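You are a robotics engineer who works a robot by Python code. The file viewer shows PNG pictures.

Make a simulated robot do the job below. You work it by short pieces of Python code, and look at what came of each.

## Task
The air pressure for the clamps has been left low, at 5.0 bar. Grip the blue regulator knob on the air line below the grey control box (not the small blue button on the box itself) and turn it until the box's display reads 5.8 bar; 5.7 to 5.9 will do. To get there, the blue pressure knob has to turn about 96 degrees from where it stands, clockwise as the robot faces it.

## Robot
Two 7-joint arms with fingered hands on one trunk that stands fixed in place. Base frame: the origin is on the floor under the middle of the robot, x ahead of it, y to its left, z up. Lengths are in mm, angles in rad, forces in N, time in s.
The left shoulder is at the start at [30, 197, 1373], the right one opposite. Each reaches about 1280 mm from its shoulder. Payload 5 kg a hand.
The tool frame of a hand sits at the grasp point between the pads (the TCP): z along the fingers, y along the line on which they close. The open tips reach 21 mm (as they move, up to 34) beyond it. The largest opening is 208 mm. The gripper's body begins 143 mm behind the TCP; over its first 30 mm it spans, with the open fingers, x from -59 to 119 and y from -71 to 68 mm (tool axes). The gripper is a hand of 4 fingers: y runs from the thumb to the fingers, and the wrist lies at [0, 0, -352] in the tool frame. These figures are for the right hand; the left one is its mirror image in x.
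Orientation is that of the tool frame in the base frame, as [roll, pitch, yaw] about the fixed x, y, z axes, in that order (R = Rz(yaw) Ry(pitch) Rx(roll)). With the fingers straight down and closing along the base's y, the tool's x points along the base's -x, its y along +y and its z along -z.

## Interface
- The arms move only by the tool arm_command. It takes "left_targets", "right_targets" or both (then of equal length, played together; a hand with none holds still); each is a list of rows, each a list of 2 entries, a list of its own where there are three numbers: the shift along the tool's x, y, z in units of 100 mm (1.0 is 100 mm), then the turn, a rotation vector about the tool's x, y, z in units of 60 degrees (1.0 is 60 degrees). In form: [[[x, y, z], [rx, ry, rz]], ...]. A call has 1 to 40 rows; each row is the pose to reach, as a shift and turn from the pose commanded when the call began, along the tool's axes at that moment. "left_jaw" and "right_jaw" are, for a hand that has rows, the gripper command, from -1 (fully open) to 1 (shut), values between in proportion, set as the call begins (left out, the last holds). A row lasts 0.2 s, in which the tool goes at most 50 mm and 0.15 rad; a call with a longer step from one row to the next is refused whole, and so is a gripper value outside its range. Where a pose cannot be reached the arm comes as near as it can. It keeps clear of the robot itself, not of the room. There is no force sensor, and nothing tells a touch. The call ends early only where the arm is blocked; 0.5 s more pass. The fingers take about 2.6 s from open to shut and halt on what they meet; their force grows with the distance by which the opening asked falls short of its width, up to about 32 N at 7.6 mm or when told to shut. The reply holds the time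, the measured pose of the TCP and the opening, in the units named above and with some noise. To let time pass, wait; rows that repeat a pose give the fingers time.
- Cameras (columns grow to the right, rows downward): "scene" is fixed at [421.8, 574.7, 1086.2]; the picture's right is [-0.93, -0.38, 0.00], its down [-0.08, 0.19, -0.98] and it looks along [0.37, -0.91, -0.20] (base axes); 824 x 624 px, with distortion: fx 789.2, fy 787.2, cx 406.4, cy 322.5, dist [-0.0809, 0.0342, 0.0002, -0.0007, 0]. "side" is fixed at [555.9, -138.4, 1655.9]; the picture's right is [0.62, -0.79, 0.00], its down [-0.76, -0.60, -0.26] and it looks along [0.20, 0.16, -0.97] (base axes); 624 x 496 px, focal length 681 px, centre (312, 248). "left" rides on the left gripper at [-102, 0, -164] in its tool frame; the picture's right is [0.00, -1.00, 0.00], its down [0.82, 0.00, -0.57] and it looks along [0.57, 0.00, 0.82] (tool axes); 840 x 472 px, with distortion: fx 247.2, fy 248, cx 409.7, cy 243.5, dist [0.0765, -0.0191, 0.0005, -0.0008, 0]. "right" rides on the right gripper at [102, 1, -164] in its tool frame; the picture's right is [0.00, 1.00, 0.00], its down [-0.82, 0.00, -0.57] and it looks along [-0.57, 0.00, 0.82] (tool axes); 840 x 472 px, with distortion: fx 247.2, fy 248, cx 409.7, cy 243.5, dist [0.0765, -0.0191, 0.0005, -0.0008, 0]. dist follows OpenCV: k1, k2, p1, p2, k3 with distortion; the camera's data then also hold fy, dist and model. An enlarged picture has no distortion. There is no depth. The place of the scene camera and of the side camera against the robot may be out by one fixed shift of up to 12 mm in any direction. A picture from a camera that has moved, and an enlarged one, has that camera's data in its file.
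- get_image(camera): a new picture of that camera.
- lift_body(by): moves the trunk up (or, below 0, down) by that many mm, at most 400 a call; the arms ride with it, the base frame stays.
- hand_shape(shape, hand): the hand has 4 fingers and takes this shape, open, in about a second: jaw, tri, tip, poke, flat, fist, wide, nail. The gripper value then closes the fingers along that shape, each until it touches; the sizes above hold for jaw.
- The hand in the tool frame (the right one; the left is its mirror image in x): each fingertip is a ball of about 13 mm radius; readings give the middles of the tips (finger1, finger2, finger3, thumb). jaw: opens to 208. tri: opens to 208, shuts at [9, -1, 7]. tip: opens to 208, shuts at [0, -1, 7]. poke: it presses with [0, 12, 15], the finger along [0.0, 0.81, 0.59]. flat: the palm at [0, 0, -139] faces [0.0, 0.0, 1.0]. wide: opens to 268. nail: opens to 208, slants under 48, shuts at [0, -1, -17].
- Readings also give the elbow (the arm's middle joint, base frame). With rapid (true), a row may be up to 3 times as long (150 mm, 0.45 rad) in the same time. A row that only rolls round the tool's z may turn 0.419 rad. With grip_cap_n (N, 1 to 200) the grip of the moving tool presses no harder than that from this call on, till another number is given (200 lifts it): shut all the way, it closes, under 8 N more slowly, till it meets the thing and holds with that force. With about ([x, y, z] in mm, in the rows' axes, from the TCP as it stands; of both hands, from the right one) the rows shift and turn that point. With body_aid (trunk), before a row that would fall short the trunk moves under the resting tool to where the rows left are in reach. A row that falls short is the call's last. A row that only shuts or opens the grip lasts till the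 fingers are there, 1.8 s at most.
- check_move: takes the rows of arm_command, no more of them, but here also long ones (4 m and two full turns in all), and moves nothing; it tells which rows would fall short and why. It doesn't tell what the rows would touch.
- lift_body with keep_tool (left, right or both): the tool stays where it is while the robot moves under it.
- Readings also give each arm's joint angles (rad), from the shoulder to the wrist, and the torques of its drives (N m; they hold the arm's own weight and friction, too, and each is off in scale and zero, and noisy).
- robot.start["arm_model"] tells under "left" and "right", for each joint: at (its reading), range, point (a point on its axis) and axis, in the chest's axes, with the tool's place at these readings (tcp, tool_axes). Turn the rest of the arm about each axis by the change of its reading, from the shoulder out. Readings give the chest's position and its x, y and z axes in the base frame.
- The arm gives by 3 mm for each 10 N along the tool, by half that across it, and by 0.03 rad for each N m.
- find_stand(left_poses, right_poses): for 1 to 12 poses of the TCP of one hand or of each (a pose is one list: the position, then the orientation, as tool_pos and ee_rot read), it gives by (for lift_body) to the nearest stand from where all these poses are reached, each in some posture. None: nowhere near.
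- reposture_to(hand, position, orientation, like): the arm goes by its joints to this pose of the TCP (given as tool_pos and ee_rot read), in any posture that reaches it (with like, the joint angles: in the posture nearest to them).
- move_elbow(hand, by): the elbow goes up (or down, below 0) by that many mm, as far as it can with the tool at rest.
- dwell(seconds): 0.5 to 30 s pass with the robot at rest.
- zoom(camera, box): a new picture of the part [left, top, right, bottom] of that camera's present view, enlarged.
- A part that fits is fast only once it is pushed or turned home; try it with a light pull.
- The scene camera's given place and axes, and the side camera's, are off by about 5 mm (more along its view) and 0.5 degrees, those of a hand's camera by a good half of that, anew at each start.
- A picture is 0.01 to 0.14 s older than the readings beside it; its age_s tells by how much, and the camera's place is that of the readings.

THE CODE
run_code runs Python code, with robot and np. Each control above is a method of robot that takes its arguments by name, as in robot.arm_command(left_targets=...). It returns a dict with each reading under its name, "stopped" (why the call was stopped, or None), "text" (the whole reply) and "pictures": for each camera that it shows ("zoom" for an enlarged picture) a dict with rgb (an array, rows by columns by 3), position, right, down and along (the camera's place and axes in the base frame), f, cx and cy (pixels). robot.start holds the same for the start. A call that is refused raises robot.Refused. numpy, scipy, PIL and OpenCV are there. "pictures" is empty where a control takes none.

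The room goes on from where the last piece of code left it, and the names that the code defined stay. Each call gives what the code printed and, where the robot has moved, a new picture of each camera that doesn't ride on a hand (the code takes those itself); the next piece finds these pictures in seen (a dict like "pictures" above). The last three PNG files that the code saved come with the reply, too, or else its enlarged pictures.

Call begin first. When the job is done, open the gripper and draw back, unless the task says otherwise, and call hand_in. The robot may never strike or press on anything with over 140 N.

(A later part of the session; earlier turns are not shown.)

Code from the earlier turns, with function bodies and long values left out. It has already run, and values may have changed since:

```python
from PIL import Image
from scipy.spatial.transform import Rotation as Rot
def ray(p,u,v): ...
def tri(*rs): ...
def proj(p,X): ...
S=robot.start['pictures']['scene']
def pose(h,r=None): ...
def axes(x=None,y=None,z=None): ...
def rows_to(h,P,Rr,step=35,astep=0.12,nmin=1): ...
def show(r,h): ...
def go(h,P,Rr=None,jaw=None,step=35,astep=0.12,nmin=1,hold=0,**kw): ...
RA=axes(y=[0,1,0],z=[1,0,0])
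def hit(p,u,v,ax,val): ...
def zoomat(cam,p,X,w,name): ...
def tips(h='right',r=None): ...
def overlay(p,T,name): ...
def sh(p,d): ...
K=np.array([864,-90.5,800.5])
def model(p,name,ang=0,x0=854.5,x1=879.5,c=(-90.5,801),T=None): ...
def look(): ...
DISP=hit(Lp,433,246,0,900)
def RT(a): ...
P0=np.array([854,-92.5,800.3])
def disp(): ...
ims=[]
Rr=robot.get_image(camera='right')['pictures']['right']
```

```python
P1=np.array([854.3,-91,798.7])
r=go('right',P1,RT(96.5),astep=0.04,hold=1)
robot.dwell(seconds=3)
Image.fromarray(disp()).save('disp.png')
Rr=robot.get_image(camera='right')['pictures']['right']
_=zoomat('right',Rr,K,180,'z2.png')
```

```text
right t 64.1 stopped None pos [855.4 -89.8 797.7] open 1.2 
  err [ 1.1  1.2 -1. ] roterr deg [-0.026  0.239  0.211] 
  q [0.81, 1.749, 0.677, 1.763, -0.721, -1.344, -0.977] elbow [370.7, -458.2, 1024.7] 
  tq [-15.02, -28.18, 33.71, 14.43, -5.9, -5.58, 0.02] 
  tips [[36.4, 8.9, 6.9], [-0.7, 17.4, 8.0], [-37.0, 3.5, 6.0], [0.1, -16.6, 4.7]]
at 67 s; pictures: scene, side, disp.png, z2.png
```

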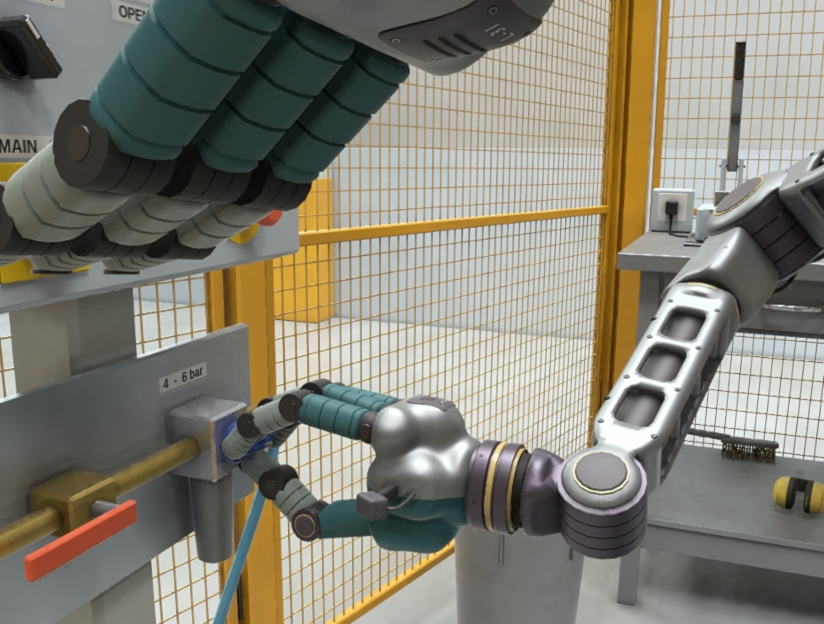

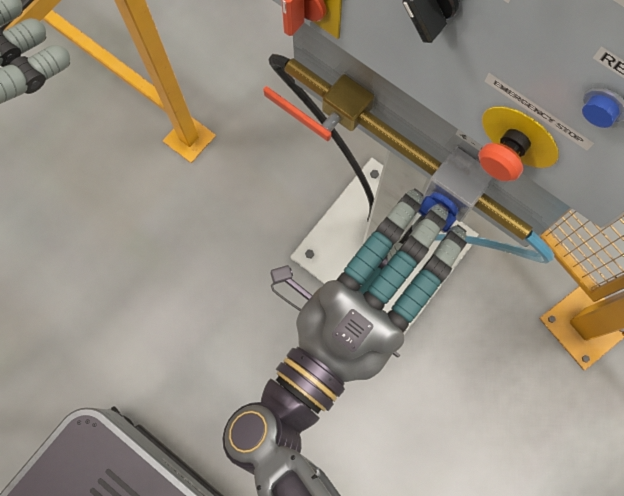

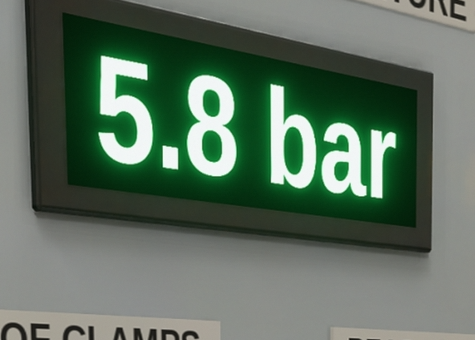

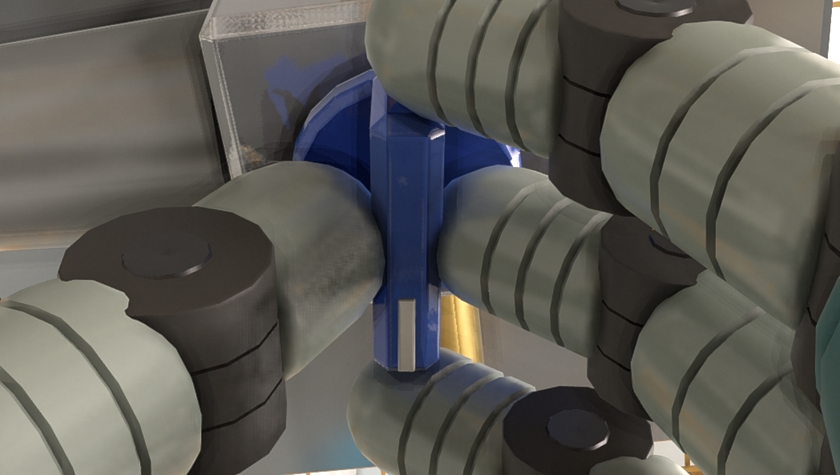

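```python
r=go('right',P1,RT(96.5),jaw=0.55,hold=6)
r=go('right',P1+[-40,0,0],RT(96.5),step=10)
r=go('right',P1+[-150,0,0],RT(96.5),step=25)
r=go('right',P1+[-150,0,0],RT(96.5),jaw=-1,hold=8)
robot.dwell(seconds=6)
Lq=robot.get_image(camera='left')['pictures']['left']
q=zoomat('left',Lq,DISP+[0,-40,-80],320,None)
Image.fromarray(np.rot90(q['rgb']).copy()).save('disp.png')
_=zoomat('scene',S,K+[0,0,-10],160,'z2.png')
```

```text
right t 69.7 stopped None pos [854.8 -91.2 799.8] open 46.2 
  err [ 0.5 -0.2  1.1] roterr deg [-0.026  0.125  0.255] 
  q [0.81, 1.747, 0.675, 1.765, -0.721, -1.344, -0.977] elbow [371.6, -453.6, 1024.5] 
  tq [-14.26, -25.0, 29.21, 11.79, -3.97, -3.36, -0.16] 
  tips [[37.0, 36.4, 8.9], [0.4, 35.8, 7.9], [-37.2, 36.1, 7.8], [0.9, -39.2, 6.4]]
right t 71.2 stopped None pos [815.8 -92.7 799.3] open 46.2 
  err [ 1.5 -1.7  0.6] roterr deg [-0.083  0.125  0.312] 
  q [0.843, 1.742, 0.635, 1.847, -0.745, -1.405, -0.997] elbow [361.2, -466.1, 1022.9] 
  tq [-12.97, -24.89, 28.46, 13.19, -4.05, -3.19, -0.13] 
  tips [[37.0, 36.4, 8.9], [0.4, 35.8, 7.9], [-37.2, 36.1, 7.8], [0.9, -39.2, 6.4]]
right t 72.6 stopped None pos [705.4 -91.5 799.8] open 46.2 
  err [ 1.1 -0.5  1.1] roterr deg [0.032 0.125 0.026] 
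  q [0.932, 1.766, 0.52, 2.044, -0.853, -1.571, -1.072] elbow [321.5, -487.9, 997.2] 
  tq [-11.38, -19.61, 25.32, 18.19, -4.16, -2.97, -0.15] 
  tips [[37.0, 36.4, 8.9], [0.4, 35.8, 7.9], [-37.2, 36.1, 7.8], [0.9, -39.2, 6.4]]
right t 76.3 stopped None pos [705.3 -91.5 800.2] open 207.9 
  err [ 1.  -0.5  1.5] roterr deg [ 0.089 -0.045 -0.165] 
  q [0.932, 1.766, 0.52, 2.042, -0.855, -1.574, -1.073] elbow [321.5, -487.9, 997.2] 
  tq [-10.24, -19.73, 24.06, 17.37, -4.24, -2.59, -0.11] 
  tips [[37.0, 117.2, 9.2], [-0.1, 116.0, 8.4], [-37.6, 116.3, 8.0], [-1.0, -119.5, 6.9]]
at 82 s; pictures: scene, side, disp.png, z2.png
```

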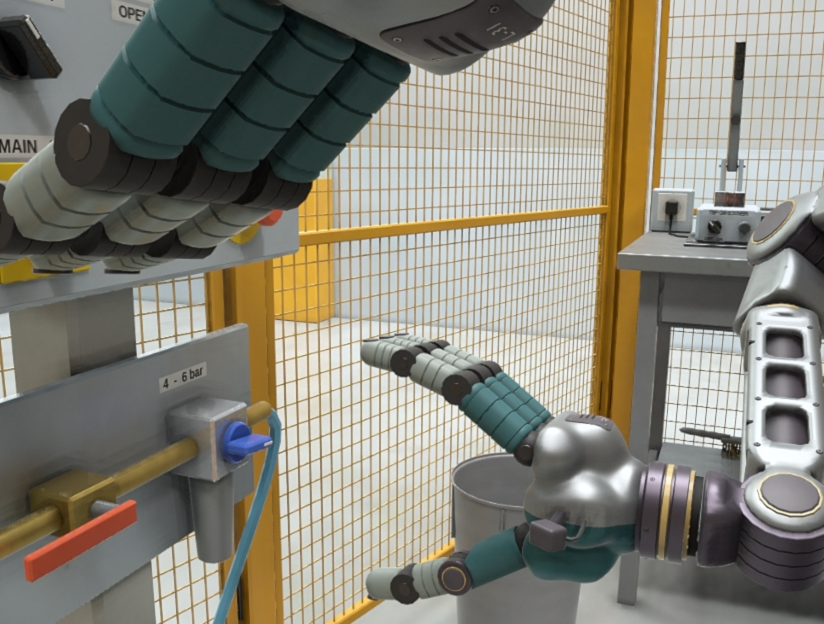

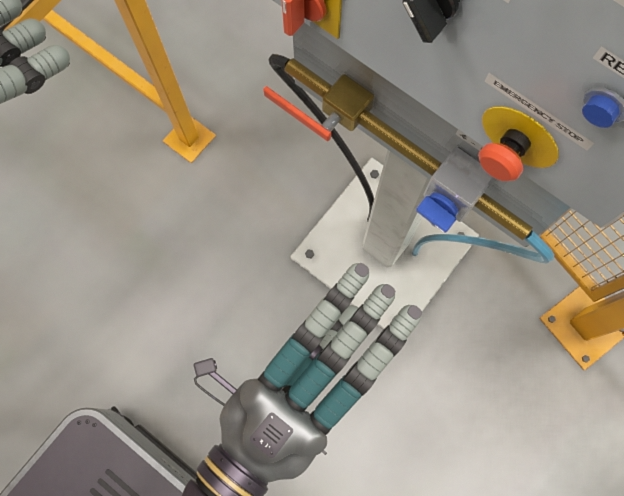

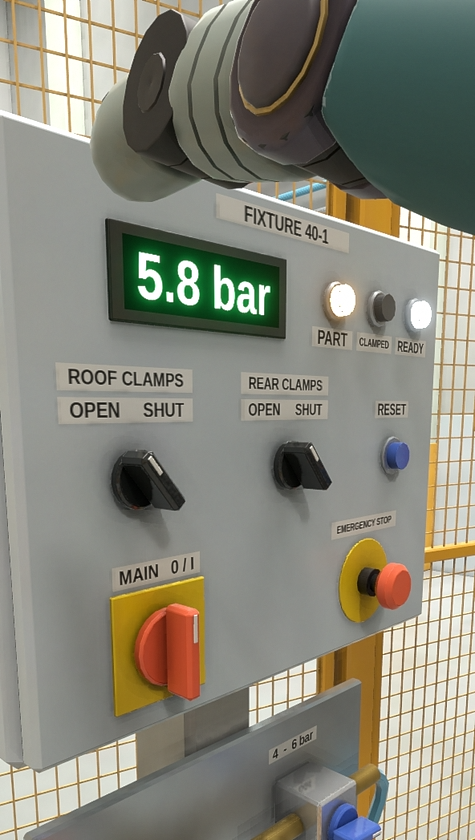

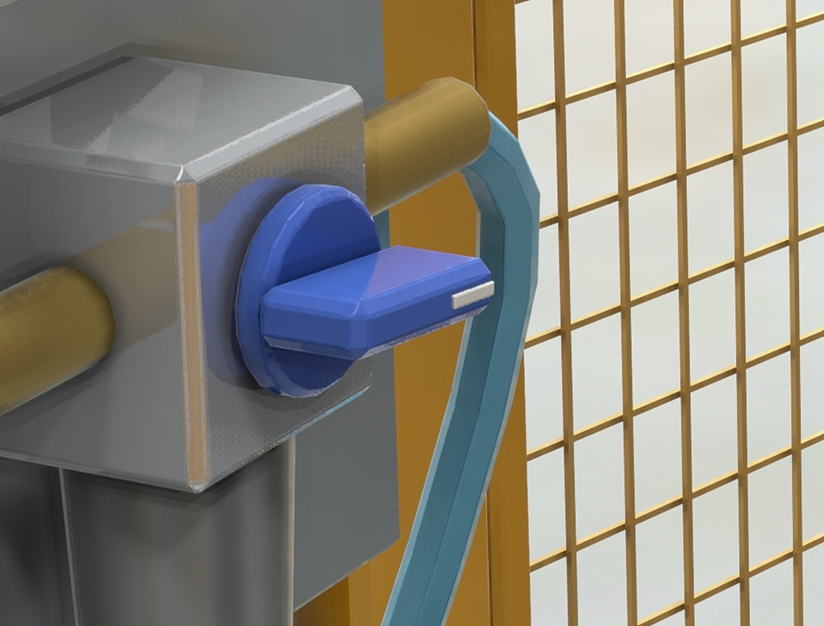

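Request:
hand_in()

```text
Handed in.
```

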